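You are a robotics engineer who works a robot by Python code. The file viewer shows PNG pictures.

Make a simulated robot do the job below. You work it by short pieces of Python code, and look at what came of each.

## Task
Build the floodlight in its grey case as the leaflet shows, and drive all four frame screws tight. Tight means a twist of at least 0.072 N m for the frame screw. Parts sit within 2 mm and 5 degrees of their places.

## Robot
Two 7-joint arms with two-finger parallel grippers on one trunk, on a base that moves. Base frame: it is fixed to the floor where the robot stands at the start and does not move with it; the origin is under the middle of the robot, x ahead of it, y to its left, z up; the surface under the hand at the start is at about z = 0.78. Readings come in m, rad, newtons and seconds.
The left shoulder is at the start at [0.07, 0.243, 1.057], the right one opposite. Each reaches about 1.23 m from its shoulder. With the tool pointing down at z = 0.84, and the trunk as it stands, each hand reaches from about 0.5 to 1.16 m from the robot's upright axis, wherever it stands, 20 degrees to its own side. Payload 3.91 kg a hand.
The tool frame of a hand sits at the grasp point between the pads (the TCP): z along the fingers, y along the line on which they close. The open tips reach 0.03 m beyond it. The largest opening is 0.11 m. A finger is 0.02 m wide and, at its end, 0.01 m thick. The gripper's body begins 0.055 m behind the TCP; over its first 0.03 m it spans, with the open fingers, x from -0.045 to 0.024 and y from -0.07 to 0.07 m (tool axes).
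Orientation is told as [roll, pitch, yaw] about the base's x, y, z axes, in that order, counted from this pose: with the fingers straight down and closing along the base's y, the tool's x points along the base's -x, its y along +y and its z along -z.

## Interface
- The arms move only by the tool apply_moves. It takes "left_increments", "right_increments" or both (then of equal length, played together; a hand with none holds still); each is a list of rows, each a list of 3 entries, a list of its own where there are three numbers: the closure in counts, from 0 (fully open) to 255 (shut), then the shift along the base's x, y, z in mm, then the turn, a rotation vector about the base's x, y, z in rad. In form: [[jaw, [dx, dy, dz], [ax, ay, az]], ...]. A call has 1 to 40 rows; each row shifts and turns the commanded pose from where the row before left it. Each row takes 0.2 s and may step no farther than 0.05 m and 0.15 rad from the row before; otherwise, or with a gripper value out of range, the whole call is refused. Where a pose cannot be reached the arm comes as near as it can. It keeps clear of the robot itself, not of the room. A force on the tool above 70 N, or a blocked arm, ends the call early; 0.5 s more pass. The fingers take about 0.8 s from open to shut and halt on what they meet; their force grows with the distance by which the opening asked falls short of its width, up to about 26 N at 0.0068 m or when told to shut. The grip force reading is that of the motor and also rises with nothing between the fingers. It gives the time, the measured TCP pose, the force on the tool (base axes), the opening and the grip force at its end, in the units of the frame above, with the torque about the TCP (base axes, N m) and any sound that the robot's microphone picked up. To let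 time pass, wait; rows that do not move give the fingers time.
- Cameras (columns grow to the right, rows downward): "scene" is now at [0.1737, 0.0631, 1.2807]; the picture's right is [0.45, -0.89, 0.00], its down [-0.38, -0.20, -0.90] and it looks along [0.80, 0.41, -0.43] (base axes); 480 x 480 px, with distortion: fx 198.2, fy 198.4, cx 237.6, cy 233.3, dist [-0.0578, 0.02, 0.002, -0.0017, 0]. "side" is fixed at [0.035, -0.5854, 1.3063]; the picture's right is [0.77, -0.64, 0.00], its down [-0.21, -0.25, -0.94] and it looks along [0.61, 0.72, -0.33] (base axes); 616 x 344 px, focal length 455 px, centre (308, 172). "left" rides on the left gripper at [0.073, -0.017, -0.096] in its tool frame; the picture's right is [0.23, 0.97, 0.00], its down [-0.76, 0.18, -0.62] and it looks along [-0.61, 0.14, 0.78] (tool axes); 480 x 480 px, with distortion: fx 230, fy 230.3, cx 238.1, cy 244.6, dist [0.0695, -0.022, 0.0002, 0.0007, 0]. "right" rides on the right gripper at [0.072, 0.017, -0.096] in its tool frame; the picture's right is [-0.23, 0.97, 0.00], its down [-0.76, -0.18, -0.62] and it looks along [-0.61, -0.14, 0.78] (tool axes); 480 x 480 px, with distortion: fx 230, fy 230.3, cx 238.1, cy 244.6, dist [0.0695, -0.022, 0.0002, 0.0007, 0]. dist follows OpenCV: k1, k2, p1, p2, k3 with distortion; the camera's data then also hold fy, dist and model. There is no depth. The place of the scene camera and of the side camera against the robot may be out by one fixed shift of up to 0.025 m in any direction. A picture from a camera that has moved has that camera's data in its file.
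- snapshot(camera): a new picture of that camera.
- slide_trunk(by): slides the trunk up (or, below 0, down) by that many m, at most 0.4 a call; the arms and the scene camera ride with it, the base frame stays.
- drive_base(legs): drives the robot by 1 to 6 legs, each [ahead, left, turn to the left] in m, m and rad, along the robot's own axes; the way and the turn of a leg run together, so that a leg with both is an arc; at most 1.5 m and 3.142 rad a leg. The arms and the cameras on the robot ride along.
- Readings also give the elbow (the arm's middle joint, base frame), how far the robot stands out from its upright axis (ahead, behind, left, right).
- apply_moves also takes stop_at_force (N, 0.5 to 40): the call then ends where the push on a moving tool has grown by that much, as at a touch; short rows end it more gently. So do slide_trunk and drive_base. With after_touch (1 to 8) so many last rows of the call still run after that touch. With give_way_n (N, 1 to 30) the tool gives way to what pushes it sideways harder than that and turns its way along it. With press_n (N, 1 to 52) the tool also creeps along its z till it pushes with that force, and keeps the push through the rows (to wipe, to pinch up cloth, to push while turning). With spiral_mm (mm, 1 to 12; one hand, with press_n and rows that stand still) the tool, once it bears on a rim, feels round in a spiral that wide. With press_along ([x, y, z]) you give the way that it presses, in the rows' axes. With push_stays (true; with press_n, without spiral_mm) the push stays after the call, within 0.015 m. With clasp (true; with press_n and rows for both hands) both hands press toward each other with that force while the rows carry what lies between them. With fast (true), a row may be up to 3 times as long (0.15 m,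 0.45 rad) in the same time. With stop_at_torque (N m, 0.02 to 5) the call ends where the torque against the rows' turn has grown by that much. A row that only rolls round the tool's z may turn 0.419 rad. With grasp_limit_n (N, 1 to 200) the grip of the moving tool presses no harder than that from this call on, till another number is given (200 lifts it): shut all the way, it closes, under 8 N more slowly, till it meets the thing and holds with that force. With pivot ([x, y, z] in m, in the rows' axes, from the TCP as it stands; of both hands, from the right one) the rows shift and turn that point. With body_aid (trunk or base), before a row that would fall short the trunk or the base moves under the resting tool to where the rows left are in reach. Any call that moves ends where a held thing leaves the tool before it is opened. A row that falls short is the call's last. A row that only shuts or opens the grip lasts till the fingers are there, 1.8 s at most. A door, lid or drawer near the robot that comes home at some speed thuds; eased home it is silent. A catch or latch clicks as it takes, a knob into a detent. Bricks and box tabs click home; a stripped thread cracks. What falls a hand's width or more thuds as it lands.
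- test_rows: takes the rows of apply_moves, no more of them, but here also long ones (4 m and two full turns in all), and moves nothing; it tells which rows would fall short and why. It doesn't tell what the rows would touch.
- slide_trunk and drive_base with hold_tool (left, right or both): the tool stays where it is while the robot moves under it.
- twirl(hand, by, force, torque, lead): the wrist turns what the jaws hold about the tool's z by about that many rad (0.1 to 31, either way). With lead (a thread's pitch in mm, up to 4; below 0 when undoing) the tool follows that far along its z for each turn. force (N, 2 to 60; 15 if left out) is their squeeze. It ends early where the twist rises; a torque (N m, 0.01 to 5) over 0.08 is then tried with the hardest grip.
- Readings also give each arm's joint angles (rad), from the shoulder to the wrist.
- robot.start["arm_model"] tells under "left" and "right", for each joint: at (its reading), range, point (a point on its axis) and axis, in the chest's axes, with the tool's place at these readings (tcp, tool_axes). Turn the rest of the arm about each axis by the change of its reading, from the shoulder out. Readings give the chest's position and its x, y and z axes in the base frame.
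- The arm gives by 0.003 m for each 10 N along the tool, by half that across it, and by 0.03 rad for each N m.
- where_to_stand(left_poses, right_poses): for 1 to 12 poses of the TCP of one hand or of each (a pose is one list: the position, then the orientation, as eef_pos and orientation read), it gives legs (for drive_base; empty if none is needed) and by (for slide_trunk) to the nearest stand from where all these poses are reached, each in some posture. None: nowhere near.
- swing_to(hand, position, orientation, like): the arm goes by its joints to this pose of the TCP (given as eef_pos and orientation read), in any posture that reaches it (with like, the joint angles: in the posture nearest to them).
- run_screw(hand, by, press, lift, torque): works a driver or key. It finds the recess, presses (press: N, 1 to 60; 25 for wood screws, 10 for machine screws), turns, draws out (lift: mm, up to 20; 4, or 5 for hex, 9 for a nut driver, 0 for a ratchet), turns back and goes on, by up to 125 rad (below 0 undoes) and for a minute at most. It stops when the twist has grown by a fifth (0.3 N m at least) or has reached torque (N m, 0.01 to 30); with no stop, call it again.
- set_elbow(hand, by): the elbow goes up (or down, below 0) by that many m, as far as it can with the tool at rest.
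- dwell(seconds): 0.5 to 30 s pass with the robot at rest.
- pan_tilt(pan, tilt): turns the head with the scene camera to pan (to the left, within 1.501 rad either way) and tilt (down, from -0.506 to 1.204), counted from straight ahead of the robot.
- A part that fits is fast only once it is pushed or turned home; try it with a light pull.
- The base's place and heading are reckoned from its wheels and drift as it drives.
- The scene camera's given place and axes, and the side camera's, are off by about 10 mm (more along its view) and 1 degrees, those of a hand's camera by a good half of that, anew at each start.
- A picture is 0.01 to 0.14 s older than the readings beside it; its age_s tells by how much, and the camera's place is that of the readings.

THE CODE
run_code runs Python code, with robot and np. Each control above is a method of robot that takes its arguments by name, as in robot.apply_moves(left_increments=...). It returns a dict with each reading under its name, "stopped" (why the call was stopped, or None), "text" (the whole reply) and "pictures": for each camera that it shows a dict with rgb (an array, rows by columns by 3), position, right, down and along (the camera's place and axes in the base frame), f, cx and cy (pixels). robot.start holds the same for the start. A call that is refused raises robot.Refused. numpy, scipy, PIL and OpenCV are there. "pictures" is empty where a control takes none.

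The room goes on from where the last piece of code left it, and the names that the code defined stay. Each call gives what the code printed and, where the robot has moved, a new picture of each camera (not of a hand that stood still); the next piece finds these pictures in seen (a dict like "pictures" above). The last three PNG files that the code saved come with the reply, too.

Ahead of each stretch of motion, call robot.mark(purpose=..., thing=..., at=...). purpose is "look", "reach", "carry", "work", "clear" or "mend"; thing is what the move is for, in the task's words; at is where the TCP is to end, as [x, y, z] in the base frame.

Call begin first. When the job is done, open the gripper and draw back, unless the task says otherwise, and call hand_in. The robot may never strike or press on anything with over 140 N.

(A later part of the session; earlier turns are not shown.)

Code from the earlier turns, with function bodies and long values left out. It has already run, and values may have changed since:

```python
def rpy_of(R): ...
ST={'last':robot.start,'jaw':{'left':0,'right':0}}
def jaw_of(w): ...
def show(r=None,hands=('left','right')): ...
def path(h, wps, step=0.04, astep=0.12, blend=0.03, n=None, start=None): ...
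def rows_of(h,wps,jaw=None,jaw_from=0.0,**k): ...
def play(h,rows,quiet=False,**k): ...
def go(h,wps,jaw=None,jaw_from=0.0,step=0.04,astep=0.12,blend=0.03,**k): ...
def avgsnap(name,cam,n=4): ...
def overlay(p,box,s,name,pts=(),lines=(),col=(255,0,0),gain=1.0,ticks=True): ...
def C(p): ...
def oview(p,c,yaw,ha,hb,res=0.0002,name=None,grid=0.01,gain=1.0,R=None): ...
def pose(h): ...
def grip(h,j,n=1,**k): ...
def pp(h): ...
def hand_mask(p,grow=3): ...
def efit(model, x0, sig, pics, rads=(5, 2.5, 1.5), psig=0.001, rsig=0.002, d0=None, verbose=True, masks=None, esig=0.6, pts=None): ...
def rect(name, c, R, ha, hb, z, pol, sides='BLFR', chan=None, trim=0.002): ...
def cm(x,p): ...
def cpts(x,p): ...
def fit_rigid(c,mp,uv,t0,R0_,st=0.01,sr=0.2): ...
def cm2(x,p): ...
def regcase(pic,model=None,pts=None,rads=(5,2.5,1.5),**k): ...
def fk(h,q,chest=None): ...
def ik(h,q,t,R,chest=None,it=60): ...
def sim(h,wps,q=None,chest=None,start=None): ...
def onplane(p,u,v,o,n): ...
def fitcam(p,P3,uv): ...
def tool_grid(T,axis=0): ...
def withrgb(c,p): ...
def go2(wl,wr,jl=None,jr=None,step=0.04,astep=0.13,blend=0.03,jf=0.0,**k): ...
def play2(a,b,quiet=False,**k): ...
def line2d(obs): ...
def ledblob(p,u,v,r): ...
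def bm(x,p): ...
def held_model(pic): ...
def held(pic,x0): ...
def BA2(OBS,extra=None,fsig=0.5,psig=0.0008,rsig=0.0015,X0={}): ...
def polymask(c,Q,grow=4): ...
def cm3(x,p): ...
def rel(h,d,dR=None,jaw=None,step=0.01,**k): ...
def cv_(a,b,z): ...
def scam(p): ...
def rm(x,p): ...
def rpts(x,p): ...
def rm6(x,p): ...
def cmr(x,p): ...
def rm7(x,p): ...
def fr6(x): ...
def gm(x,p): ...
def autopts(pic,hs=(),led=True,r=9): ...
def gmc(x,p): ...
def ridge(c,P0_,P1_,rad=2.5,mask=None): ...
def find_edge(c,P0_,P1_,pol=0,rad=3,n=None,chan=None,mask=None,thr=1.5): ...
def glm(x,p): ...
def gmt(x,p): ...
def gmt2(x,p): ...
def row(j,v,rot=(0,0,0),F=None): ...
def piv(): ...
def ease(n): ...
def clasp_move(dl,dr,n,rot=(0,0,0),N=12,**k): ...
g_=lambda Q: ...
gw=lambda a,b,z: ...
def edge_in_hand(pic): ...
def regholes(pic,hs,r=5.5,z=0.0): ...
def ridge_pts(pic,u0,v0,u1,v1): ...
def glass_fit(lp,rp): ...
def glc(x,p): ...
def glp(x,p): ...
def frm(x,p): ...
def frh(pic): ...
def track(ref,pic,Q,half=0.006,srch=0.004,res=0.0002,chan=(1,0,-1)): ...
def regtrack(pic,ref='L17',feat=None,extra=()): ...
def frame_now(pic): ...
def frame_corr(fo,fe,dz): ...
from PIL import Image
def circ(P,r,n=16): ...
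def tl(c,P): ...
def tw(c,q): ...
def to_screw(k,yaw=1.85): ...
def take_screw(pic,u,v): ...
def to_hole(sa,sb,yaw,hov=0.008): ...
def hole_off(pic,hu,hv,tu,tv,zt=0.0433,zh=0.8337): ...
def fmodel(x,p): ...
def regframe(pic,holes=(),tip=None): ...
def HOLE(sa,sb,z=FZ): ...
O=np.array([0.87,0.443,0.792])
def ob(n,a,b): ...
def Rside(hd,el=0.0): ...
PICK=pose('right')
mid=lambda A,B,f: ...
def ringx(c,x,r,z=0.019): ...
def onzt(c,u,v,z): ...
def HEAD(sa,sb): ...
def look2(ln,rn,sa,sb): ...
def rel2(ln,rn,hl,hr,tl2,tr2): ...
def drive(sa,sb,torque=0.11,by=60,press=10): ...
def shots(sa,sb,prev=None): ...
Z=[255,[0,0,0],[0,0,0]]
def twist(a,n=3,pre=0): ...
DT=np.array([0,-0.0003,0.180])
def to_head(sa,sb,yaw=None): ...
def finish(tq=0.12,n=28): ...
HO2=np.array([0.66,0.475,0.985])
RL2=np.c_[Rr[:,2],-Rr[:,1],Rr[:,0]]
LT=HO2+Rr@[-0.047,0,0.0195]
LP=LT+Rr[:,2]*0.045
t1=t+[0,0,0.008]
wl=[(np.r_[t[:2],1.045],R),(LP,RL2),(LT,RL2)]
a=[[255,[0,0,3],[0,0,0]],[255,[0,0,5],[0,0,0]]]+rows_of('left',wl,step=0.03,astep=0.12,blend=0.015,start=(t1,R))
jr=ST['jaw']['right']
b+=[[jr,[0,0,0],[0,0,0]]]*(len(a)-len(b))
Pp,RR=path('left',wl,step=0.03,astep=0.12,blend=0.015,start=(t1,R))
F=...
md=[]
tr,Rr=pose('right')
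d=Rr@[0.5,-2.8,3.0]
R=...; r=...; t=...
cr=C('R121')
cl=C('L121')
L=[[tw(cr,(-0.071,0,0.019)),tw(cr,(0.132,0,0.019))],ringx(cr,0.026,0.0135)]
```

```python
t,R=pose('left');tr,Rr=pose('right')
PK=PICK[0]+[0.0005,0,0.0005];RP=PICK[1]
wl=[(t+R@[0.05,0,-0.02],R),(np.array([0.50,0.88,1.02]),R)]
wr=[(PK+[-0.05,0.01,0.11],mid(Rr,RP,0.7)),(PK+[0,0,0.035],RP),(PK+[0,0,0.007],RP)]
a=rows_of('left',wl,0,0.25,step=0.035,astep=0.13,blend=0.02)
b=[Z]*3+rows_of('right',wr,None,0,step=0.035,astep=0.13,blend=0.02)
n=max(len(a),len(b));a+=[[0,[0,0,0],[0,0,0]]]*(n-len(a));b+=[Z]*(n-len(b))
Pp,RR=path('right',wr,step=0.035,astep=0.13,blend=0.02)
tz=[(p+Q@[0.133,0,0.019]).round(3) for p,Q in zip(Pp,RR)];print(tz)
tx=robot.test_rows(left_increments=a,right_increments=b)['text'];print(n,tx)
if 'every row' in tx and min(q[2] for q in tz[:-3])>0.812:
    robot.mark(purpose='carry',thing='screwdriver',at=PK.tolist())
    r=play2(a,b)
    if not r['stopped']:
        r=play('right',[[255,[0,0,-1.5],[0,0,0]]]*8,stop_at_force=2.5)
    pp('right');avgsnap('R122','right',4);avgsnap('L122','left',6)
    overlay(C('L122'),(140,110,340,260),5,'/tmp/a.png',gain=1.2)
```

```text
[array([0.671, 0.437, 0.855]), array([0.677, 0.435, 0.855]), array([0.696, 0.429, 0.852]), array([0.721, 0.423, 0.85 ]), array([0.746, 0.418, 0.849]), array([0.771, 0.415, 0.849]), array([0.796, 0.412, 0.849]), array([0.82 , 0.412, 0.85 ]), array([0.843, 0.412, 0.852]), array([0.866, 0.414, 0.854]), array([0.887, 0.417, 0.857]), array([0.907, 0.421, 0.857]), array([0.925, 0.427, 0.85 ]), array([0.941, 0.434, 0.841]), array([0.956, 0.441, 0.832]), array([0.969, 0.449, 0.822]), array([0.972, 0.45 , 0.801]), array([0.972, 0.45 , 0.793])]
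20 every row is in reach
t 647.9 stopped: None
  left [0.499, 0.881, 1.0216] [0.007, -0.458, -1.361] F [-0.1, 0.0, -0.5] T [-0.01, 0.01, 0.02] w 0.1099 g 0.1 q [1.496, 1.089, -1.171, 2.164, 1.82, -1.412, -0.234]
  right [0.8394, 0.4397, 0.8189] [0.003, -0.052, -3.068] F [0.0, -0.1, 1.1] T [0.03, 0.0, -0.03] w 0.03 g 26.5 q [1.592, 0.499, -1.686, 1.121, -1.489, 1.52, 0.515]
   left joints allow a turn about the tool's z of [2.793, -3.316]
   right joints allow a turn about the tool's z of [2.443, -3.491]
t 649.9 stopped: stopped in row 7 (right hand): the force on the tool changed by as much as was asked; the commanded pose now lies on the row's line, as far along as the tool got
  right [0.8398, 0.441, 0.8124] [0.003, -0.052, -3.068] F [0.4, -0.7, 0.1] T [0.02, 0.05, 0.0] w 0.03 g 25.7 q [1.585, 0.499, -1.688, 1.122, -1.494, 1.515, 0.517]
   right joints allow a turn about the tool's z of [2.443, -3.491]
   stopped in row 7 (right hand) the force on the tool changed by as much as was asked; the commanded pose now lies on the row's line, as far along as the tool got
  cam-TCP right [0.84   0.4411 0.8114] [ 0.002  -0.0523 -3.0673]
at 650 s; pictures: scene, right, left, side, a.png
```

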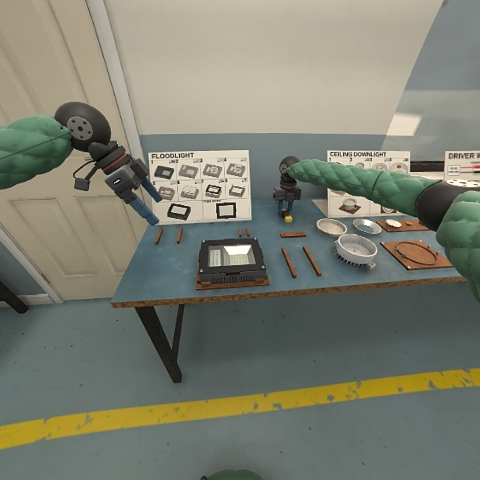

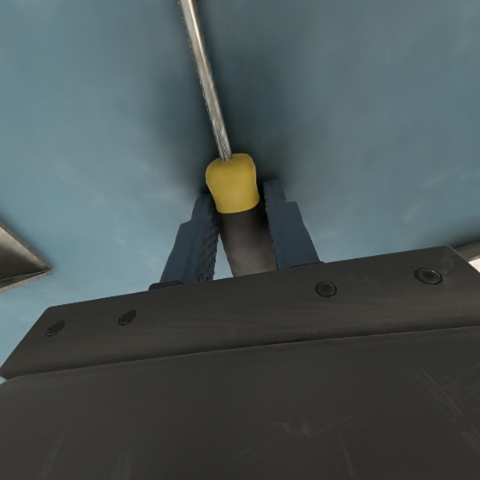

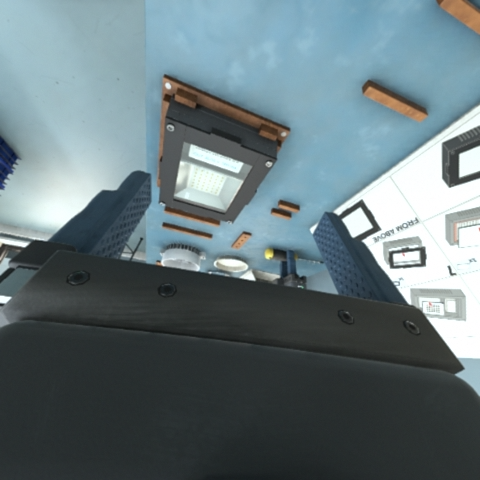

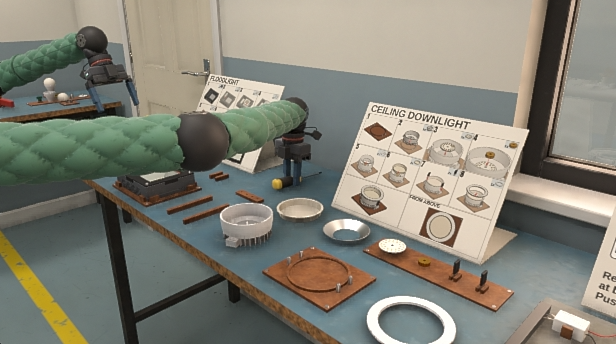

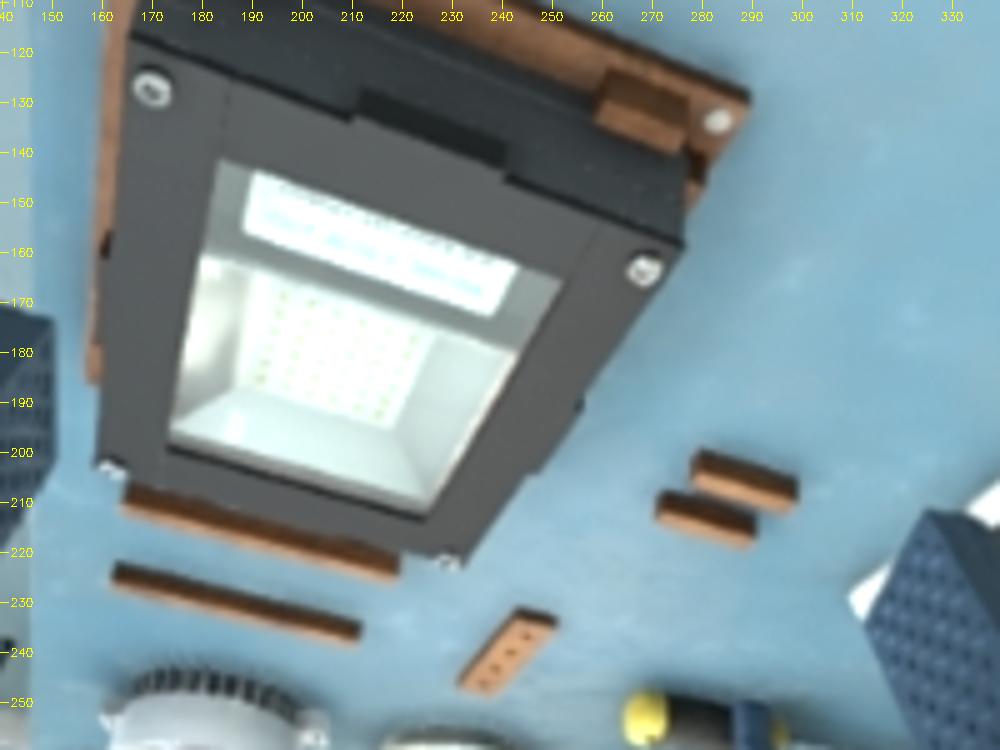

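```python
tr,Rr=pose('right');E=np.array([0.76,0.43,0.97])
robot.mark(purpose='clear',thing='screwdriver',at=E.tolist())
grip('right',jaw_of(0.055))
go('right',[(tr+[0,0,0.055],Rr),(E,Rr)],jaw=0,jaw_from=0.3,step=0.035,blend=0.02)
avgsnap('R123','right',4);avgsnap('L123','left',6)
oview(C('R123'),O,0.07,0.125,0.04,res=0.00028,name='/tmp/a.png',gain=1.3)
p=robot.snapshot(camera='scene')['pictures']['scene'];Image.fromarray(p['rgb']).crop((100,130,480,320)).resize((1520,760),Image.LANCZOS).save('/tmp/b.png')
p=robot.snapshot(camera='side')['pictures']['side'];s0=robot.start['pictures']['side']['rgb']
Image.fromarray(np.concatenate([s0,p['rgb']],0)).resize((1232,1376),Image.LANCZOS).save('/tmp/c.png')
```

```text
t 650.7 stopped: None
  right [0.8391, 0.4389, 0.8135] [0.004, -0.056, -3.068] F [0.3, 0.4, -1.1] T [-0.01, 0.03, 0.01] w 0.0552 g 0.0 q [1.585, 0.501, -1.688, 1.126, -1.494, 1.515, 0.518]
   left_mean force [-0.02, -0.36, 0.13]
   right_mean force [-0.21, 0.21, -0.38]
   right joints allow a turn about the tool's z of [2.443, -3.491]
t 652.8 stopped: None
  right [0.7579, 0.4305, 0.9682] [0.001, -0.046, -3.066] F [-0.2, -0.2, 1.1] T [-0.02, 0.02, 0.03] w 0.1096 g 0.0 q [1.737, 0.642, -1.621, 1.396, -1.428, 1.672, 0.654]
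   right joints allow a turn about the tool's z of [2.269, -3.491]
at 653 s; pictures: scene, right, side, a.png, b.png, c.png
```

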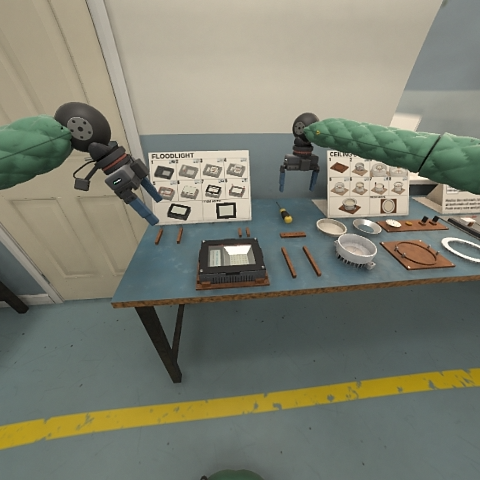

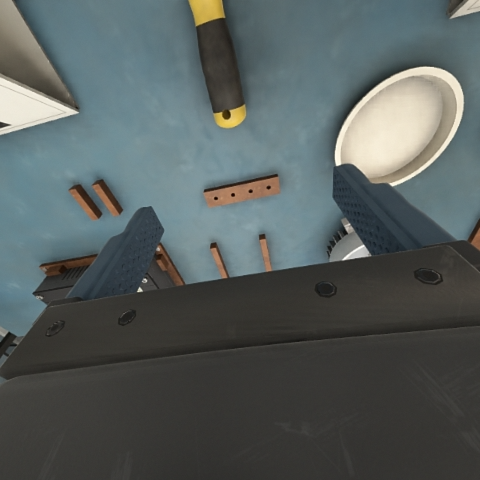

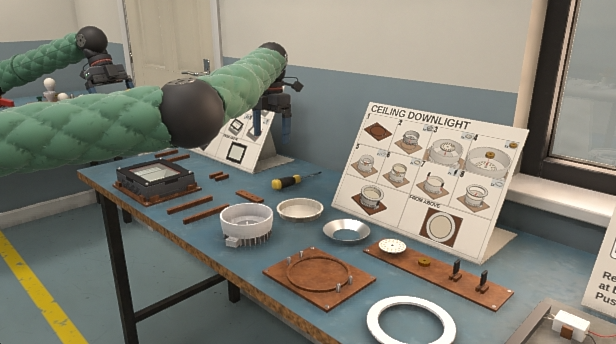

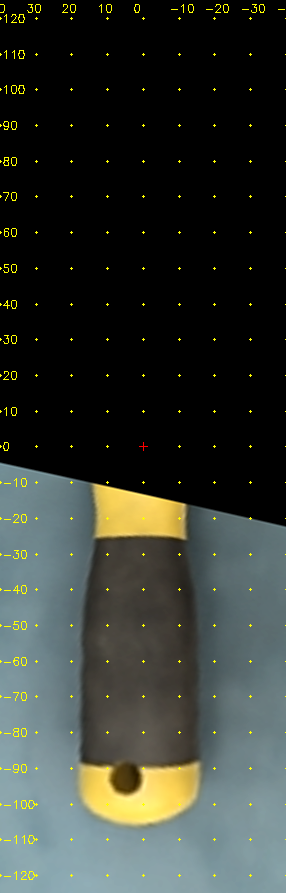

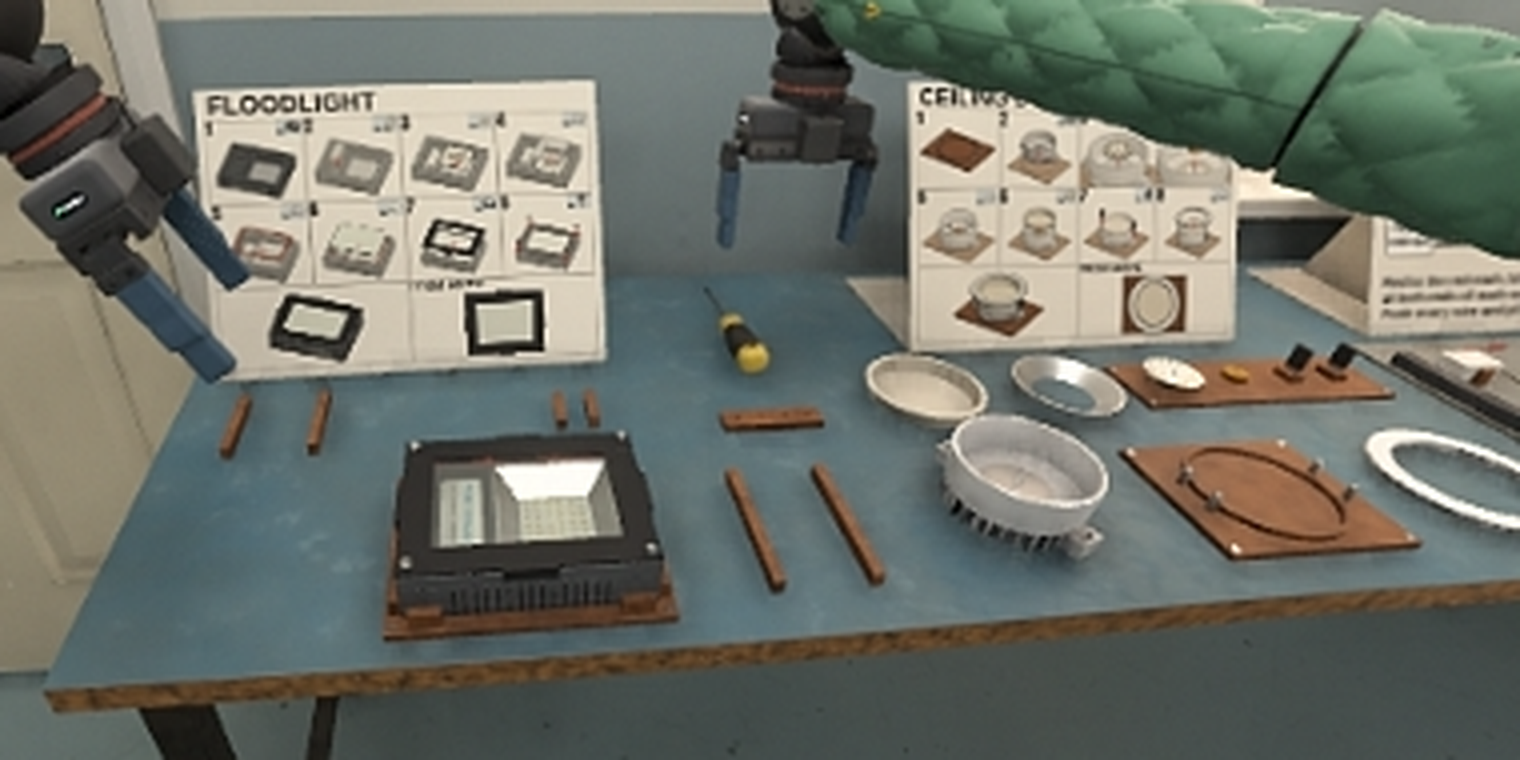

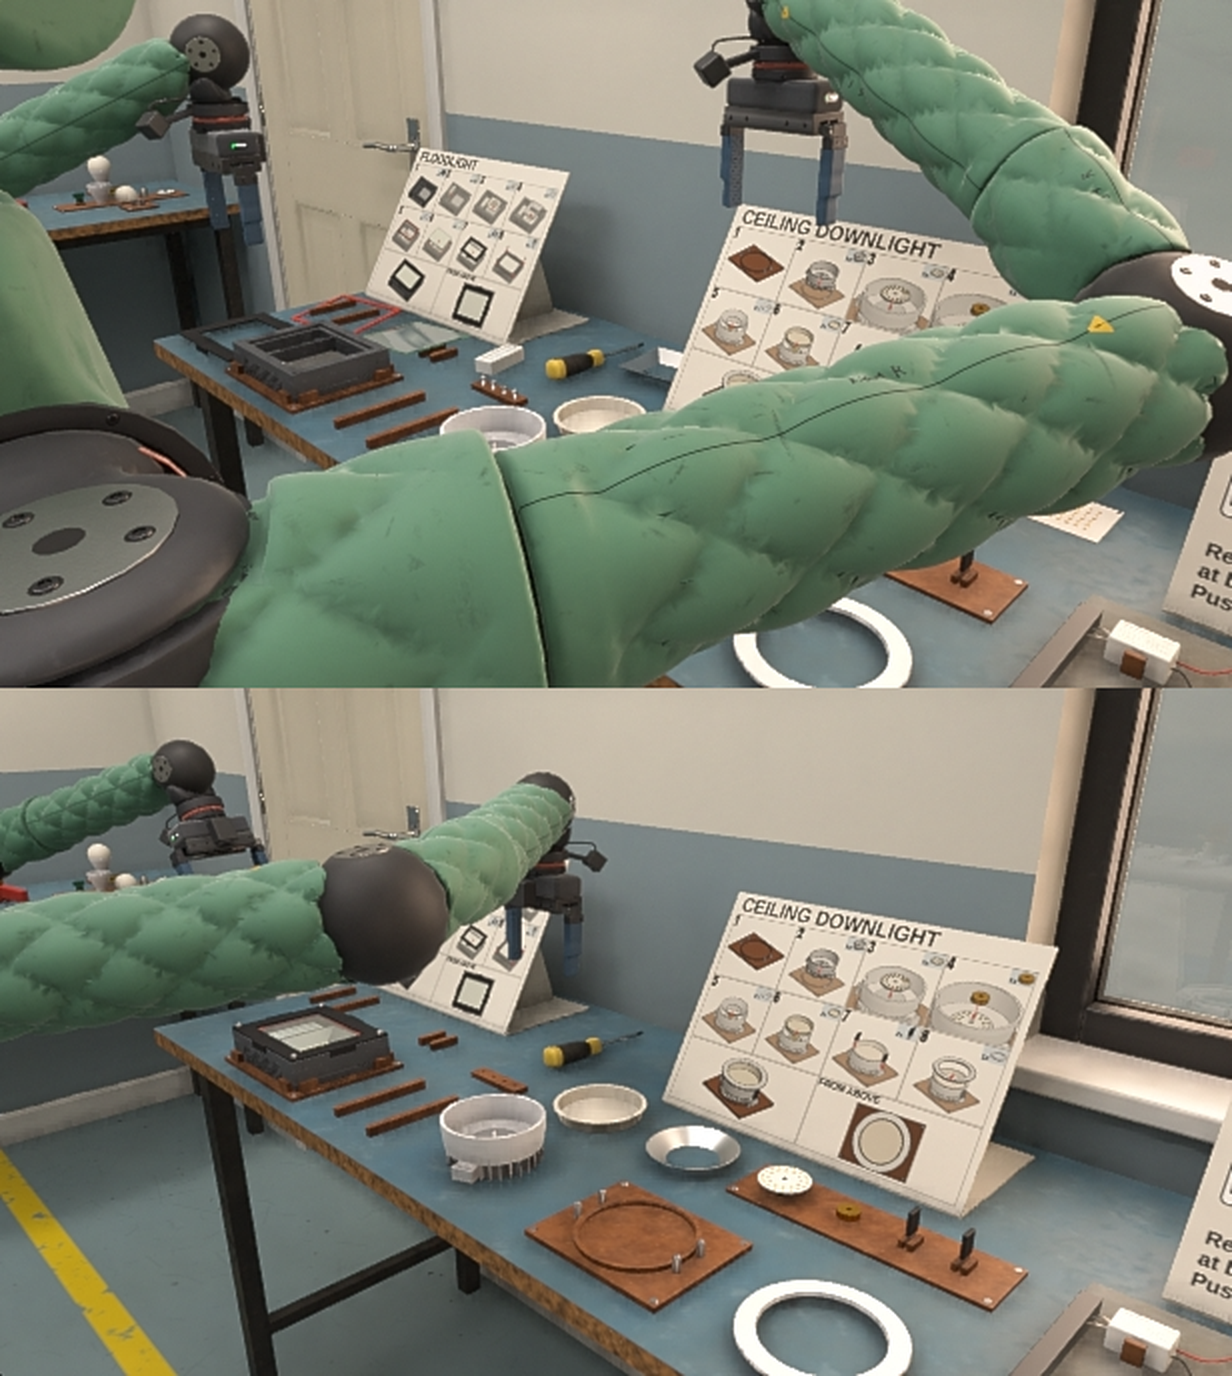

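Request:
hand_in()

```text
Handed in.
```

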